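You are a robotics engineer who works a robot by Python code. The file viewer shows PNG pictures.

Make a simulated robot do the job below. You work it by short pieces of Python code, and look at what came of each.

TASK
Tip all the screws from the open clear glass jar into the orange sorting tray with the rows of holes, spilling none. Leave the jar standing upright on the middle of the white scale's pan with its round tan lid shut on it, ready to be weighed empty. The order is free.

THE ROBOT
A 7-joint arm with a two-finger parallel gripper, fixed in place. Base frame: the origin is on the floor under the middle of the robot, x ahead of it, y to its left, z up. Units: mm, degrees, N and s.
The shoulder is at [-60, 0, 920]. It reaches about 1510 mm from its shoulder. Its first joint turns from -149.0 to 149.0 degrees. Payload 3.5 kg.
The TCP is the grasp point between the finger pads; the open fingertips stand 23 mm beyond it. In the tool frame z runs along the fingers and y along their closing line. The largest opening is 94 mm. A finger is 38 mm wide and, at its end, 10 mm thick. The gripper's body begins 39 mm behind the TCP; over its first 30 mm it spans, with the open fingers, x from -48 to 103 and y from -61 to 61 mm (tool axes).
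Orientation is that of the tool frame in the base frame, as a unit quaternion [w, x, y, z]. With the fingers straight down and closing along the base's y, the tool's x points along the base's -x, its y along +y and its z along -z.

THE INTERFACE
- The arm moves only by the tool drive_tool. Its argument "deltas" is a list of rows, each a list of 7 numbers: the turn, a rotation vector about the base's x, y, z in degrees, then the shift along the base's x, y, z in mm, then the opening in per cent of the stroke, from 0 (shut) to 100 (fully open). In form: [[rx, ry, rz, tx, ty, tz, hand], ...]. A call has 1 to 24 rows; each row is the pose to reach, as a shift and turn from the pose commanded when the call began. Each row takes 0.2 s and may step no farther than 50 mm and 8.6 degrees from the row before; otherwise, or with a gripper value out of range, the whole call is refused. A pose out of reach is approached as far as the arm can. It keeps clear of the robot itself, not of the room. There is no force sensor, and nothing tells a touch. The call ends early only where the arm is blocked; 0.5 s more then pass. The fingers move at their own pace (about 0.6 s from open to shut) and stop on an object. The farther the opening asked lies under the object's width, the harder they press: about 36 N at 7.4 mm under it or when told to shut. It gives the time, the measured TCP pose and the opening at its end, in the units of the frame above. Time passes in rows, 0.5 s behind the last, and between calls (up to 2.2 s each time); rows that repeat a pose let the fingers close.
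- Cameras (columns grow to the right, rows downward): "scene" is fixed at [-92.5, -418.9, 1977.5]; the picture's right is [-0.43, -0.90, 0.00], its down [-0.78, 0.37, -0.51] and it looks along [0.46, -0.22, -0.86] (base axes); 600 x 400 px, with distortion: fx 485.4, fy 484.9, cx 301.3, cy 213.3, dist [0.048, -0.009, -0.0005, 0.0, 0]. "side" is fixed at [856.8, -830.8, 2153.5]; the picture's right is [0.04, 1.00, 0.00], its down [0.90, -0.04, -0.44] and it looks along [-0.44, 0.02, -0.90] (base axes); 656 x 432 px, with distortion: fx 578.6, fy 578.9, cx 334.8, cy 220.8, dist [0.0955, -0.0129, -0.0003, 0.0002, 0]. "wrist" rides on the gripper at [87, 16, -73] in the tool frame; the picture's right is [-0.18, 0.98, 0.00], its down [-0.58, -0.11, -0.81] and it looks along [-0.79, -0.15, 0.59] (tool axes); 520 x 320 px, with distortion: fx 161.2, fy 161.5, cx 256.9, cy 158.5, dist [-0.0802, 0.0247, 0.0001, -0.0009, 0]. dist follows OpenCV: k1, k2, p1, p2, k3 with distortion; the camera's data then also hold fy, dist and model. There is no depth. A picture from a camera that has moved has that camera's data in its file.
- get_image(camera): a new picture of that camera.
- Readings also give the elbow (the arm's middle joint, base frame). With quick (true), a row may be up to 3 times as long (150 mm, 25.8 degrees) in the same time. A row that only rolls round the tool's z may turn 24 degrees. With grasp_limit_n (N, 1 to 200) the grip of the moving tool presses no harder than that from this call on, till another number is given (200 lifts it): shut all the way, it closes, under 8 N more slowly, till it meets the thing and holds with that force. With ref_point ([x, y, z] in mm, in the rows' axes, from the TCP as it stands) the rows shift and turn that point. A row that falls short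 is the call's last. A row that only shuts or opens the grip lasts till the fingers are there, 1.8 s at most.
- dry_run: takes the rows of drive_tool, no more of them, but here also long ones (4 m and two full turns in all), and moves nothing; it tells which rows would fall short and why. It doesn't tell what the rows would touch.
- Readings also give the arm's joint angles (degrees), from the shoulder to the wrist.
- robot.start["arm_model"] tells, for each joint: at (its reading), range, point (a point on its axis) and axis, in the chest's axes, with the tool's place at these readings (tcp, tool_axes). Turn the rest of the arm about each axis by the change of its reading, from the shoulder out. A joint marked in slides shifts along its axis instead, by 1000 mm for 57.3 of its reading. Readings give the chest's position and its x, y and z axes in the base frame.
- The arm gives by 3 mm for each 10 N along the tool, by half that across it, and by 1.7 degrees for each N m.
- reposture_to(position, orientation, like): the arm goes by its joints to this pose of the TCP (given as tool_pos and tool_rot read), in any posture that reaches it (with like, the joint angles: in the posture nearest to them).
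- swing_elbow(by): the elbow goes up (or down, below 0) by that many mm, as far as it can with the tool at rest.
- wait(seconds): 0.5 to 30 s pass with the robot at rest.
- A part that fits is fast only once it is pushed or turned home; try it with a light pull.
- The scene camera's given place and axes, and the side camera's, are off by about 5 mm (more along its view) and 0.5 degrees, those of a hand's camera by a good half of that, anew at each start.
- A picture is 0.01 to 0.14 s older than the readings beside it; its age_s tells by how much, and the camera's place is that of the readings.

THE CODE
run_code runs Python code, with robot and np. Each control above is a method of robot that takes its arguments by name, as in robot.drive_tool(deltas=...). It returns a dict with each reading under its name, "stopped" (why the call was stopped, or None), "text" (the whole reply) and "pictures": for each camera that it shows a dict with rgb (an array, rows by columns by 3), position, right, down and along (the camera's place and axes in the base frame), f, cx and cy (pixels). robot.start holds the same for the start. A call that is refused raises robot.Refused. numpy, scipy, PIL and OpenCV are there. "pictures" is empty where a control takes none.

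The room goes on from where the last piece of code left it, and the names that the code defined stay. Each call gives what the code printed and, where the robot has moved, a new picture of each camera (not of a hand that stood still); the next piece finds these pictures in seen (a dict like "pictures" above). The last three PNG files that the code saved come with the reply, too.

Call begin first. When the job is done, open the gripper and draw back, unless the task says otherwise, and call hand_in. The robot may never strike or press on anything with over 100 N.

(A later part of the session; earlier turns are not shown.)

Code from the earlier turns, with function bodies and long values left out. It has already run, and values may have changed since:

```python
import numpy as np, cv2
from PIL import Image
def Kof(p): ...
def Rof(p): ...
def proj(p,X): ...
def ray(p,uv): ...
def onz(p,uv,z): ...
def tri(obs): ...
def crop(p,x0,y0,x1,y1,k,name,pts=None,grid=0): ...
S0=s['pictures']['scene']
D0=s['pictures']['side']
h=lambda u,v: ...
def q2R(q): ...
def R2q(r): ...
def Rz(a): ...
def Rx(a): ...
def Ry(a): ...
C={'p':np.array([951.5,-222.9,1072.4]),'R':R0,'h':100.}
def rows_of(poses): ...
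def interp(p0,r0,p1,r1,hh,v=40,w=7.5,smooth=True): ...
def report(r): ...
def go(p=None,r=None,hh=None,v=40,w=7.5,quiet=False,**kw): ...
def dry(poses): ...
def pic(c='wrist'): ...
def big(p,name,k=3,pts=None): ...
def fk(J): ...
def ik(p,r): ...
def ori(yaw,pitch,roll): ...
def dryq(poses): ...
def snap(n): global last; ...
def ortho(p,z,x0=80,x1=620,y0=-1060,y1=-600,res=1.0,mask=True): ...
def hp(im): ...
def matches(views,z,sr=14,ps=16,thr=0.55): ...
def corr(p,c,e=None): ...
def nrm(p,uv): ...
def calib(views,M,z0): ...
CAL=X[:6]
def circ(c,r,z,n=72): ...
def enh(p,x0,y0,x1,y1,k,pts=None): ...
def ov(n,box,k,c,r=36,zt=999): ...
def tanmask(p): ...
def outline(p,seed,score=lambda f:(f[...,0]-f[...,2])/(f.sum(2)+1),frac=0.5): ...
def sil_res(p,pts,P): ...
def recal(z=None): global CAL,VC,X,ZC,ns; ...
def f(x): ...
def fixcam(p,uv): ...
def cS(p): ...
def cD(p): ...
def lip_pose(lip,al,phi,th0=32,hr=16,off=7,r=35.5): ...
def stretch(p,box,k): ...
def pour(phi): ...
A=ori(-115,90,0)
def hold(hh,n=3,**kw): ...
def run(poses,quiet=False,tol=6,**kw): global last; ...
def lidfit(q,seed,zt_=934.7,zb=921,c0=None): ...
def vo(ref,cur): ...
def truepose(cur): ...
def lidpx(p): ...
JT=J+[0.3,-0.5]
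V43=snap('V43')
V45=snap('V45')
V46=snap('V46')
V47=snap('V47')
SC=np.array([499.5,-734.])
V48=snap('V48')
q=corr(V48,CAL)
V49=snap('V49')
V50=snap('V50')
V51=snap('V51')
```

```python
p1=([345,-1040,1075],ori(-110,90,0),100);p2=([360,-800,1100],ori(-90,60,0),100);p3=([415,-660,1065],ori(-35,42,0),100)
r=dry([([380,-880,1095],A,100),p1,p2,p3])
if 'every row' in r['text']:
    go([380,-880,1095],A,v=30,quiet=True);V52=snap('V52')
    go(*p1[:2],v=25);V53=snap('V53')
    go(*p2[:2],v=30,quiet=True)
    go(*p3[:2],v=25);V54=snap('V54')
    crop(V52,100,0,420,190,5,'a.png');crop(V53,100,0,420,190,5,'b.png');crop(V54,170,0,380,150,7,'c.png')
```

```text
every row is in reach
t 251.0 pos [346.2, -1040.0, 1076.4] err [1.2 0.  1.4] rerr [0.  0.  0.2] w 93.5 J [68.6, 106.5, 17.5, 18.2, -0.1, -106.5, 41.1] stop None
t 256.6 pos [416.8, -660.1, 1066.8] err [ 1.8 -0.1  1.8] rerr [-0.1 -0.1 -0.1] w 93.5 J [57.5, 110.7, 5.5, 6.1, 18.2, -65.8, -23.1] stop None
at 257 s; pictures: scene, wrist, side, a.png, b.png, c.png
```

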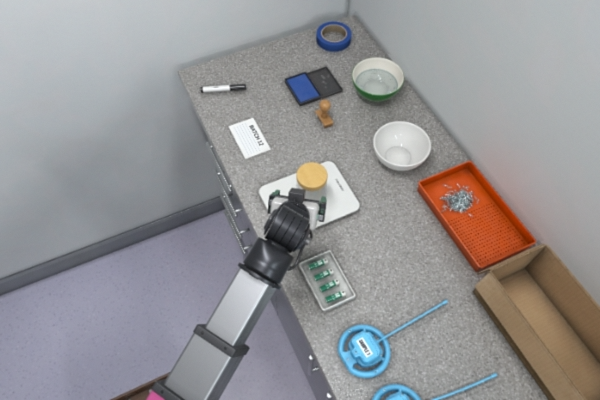

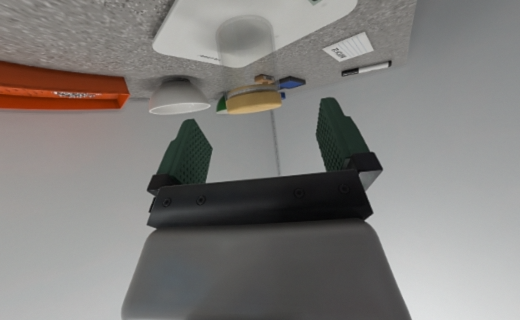

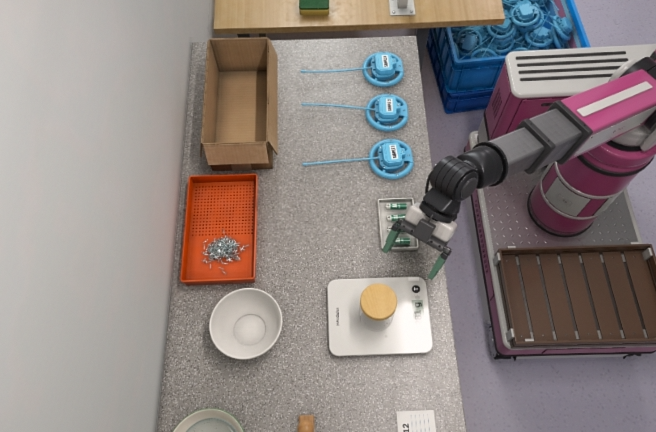

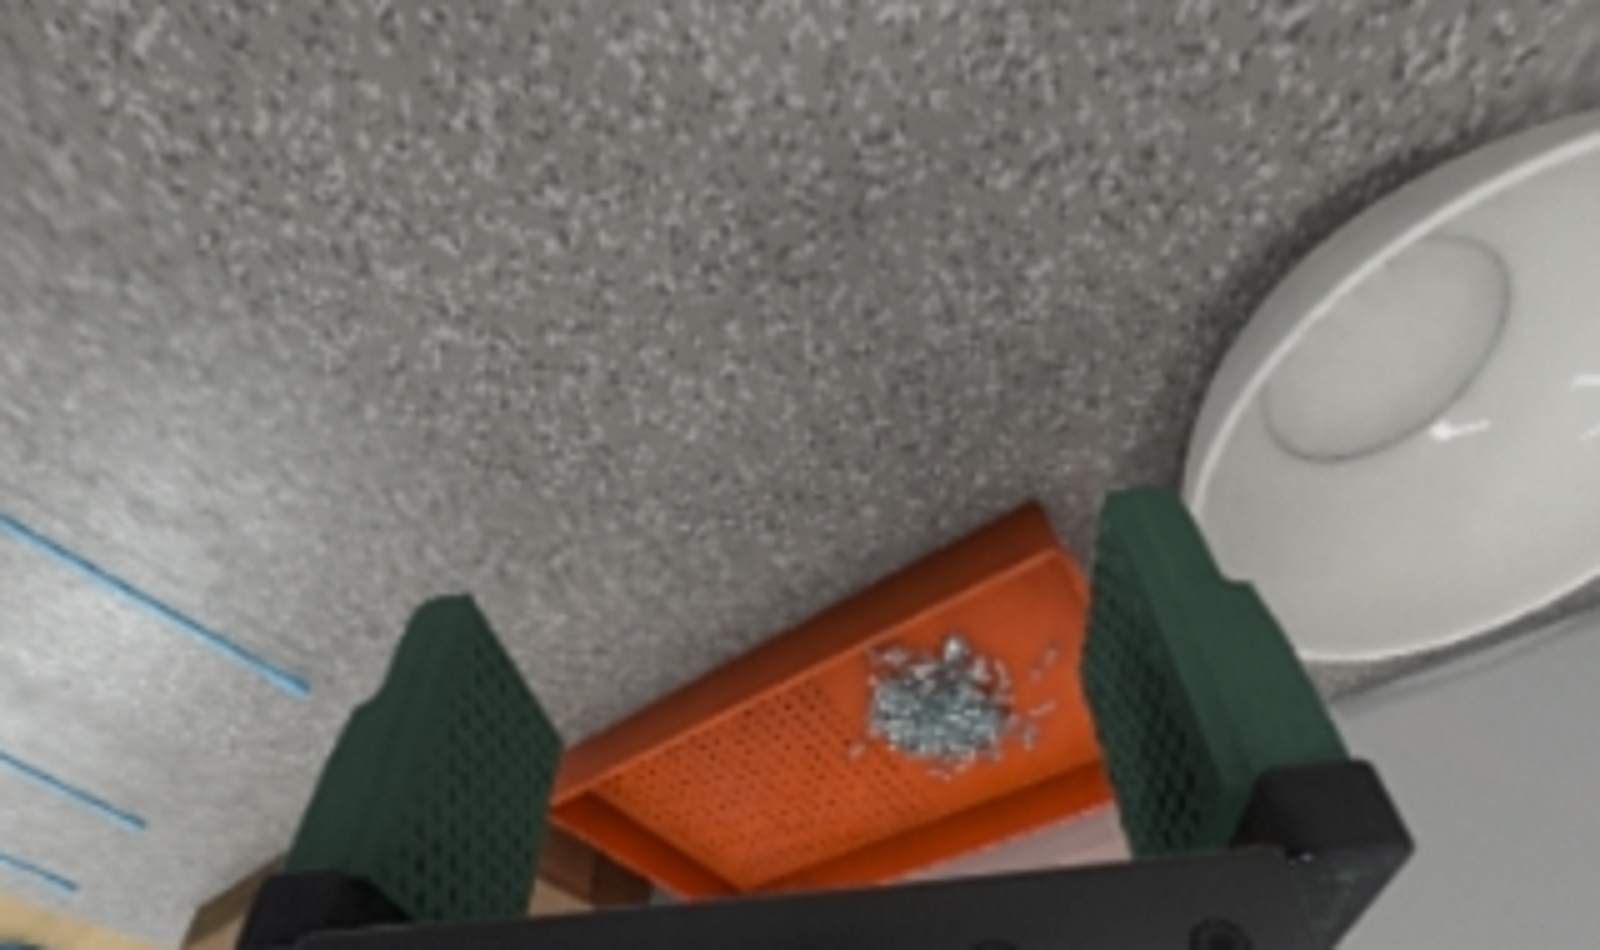

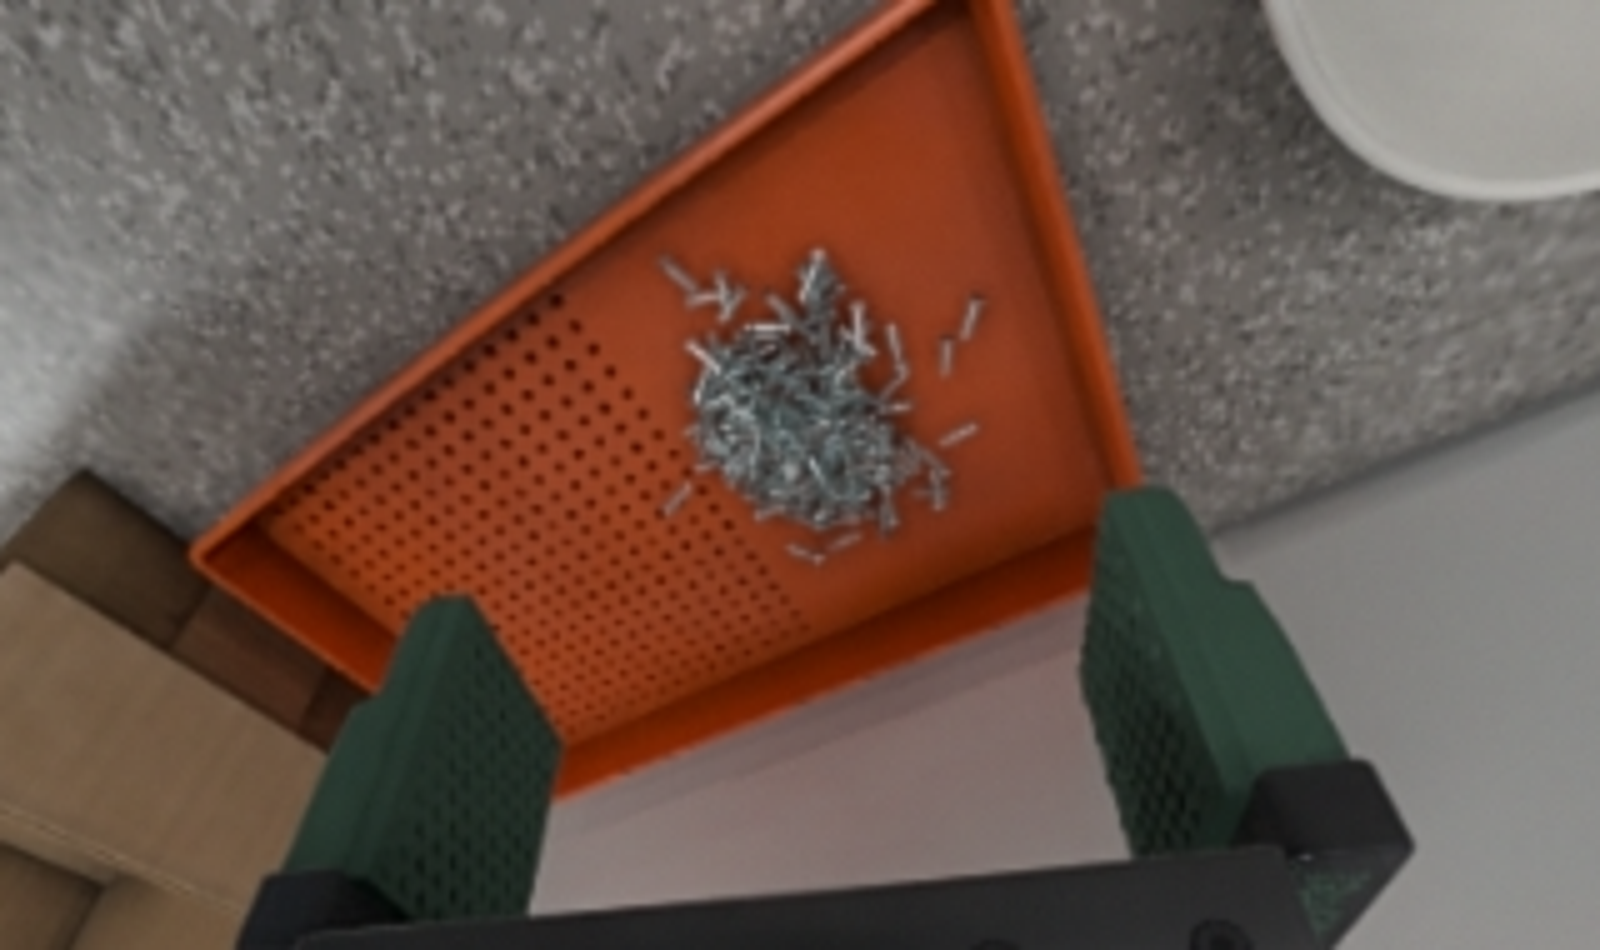

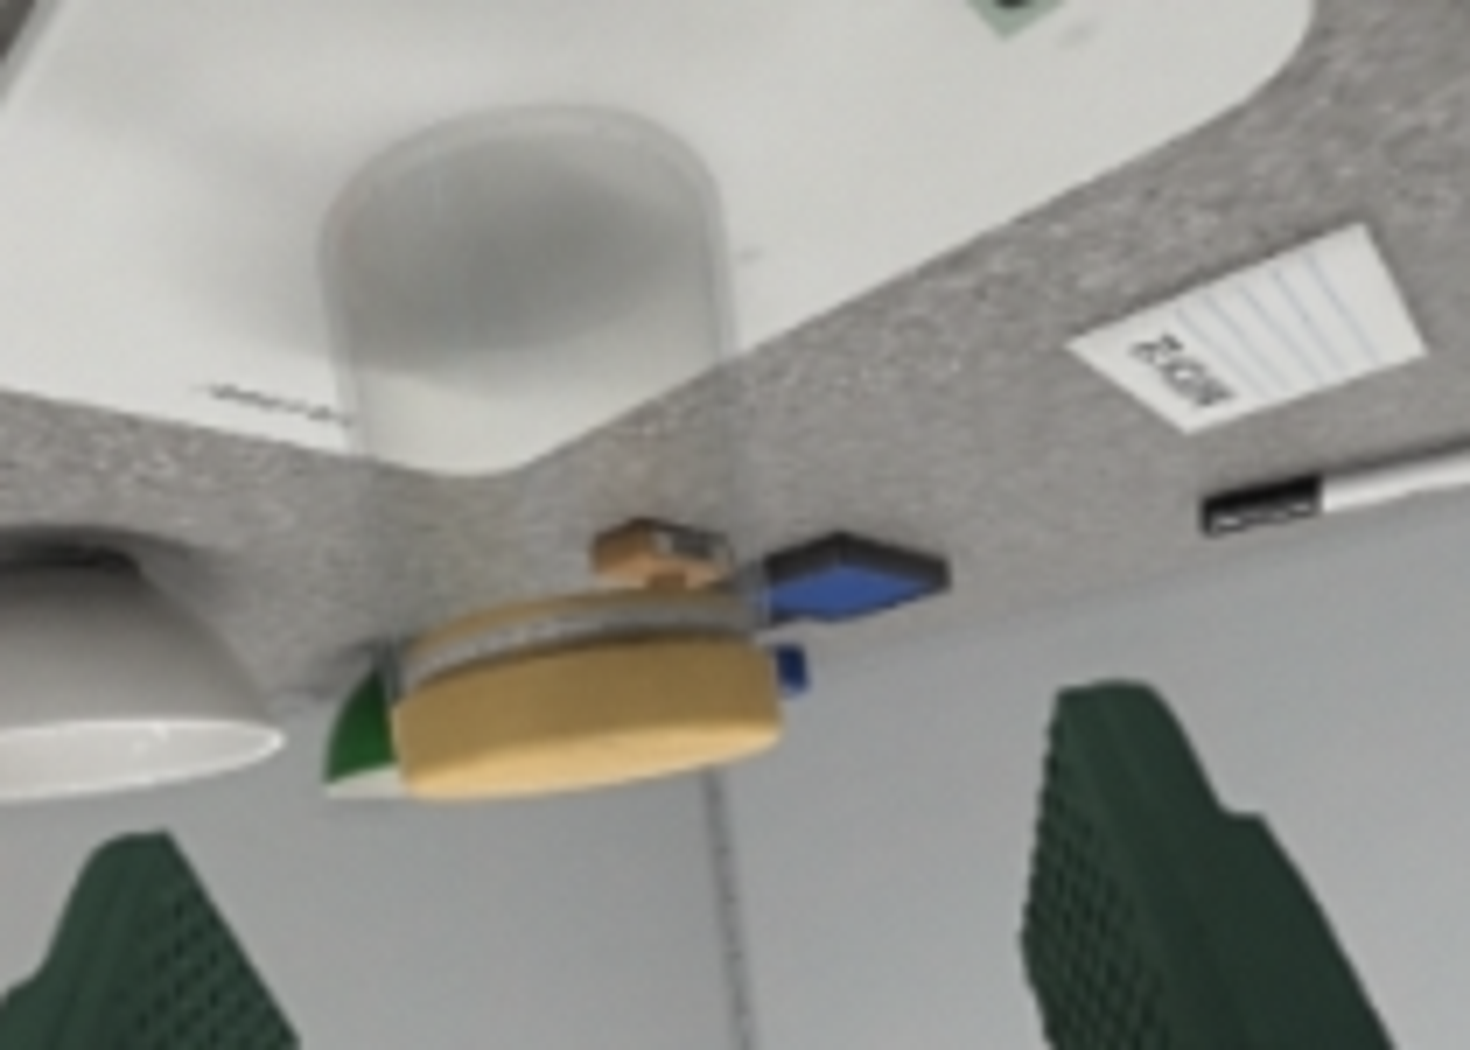

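```python
q=corr(V54,CAL)
oo=outline(q,(254,102))[::3]
p1=([440,-580,1130],ori(-35,50,0),100);p2=([850,-280,1130],ori(-18,65,0),100)
r=dry([p1,p2])
if 'every row' in r['text']:
    go(*p1[:2],v=25,quiet=True);go(*p2[:2],v=35)
robot.wait(seconds=2)
S2=pic('scene');D2=pic('side')
print('lid top centre',tri([(cS(S2),(312,175.3)),(cD(D2),(378.5,300))]))
def dif(a,b):
    a=cv2.GaussianBlur(a['rgb'].astype(np.float32),(0,0),.7);b=cv2.GaussianBlur(b['rgb'].astype(np.float32),(0,0),.7)
    return np.clip(np.abs(a-b*a.mean()/b.mean())*5,0,255).astype(np.uint8)
Image.fromarray(np.hstack([crop(dif(S0,S2),170,0,600,400,2,None),crop(dif(D0,D2),150,20,480,420,2,None)])).save('a.png')
crop(S2,240,140,380,250,8,'b.png',proj(cS(S2),np.r_[circ((500,-729.5),37.5,929,36),circ((500,-729.5),37.5,1027,36)]),grid=10);
```

```text
every row is in reach
t 263.0 pos [851.1, -279.0, 1131.0] err [1.1 1.  1. ] rerr [-0.2 -0.2 -0.2] w 93.5 J [16.9, 112.7, 11.6, 12.1, -0.8, -87.4, 1.1] stop None
lid top centre (array([ 497.8, -735.6, 1025.5]), [0.0, 0.0])
at 265 s; pictures: scene, wrist, side, a.png, b.png
```

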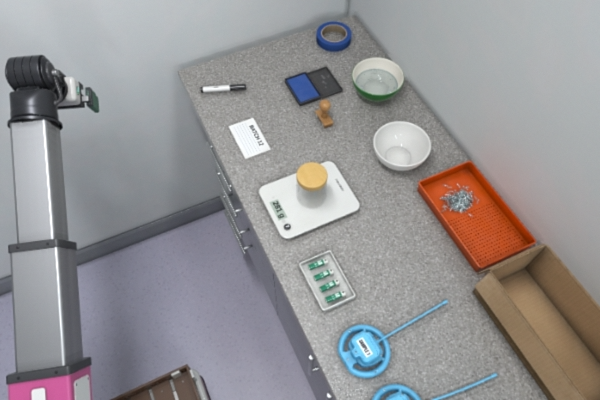

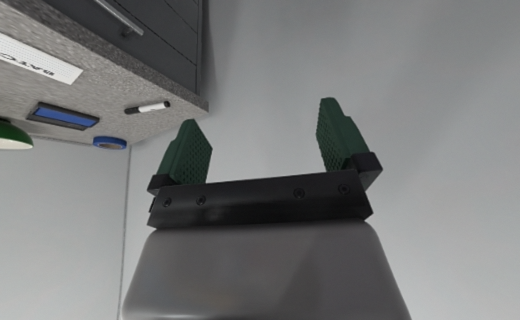

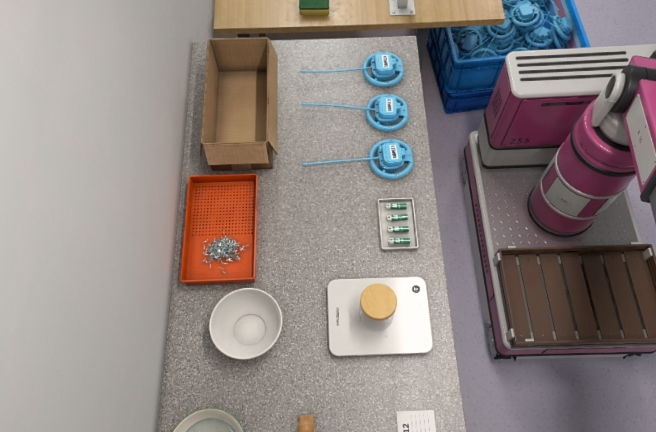

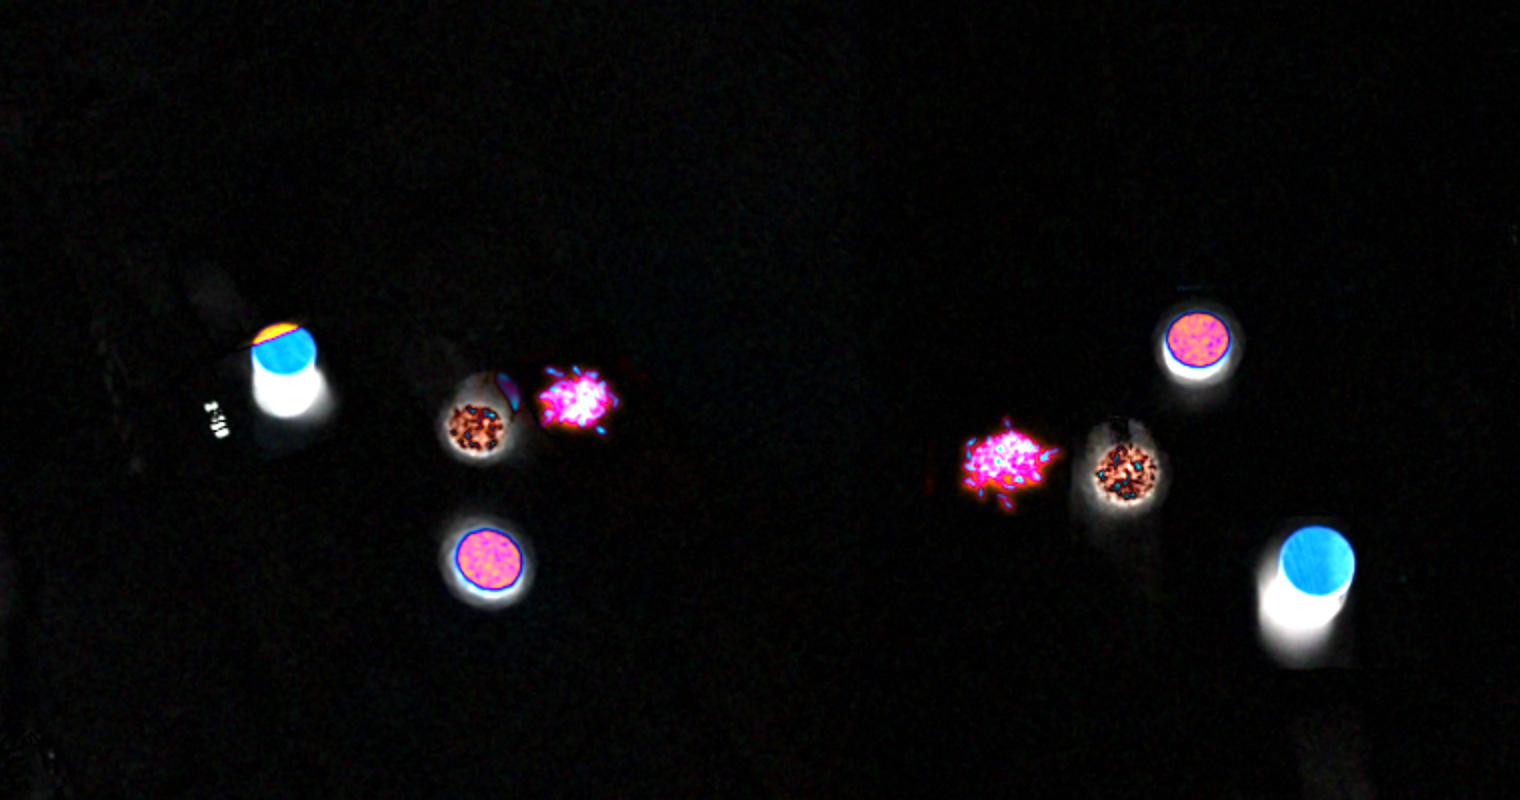

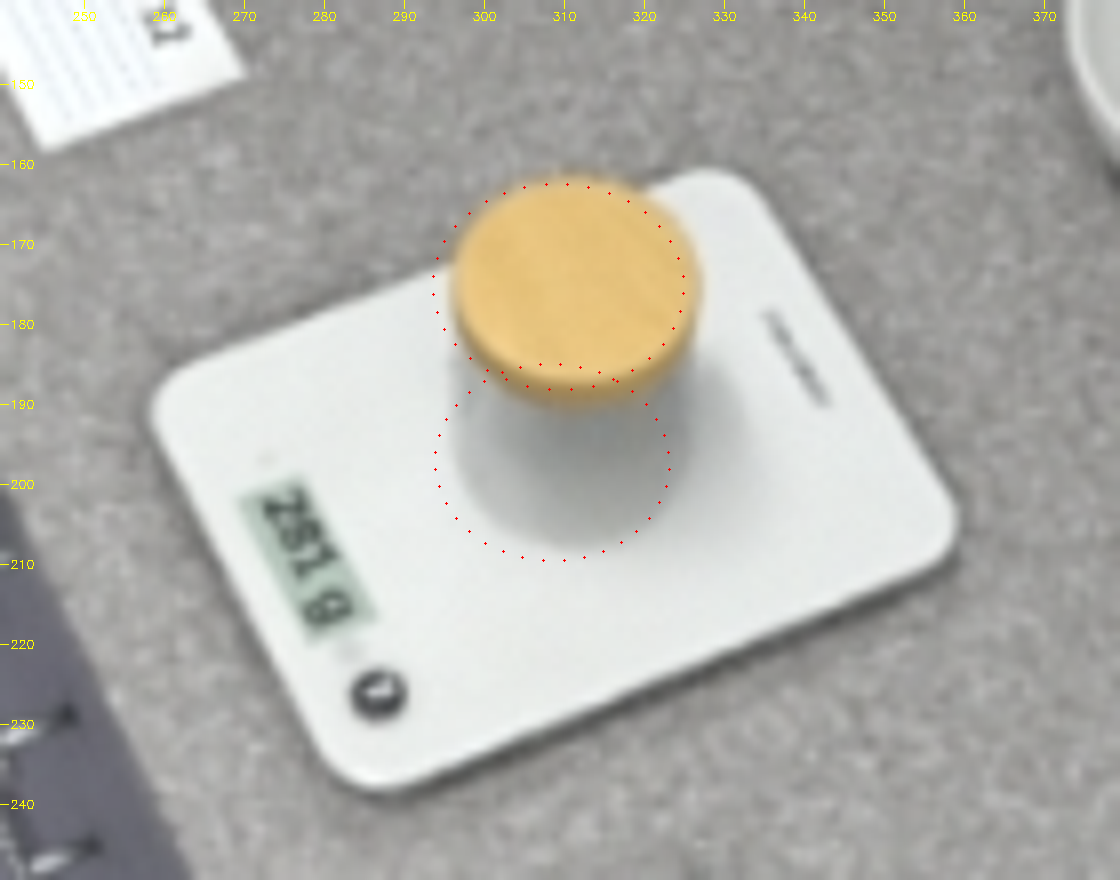

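Request:
hand_in()

```text
Handed in.
```

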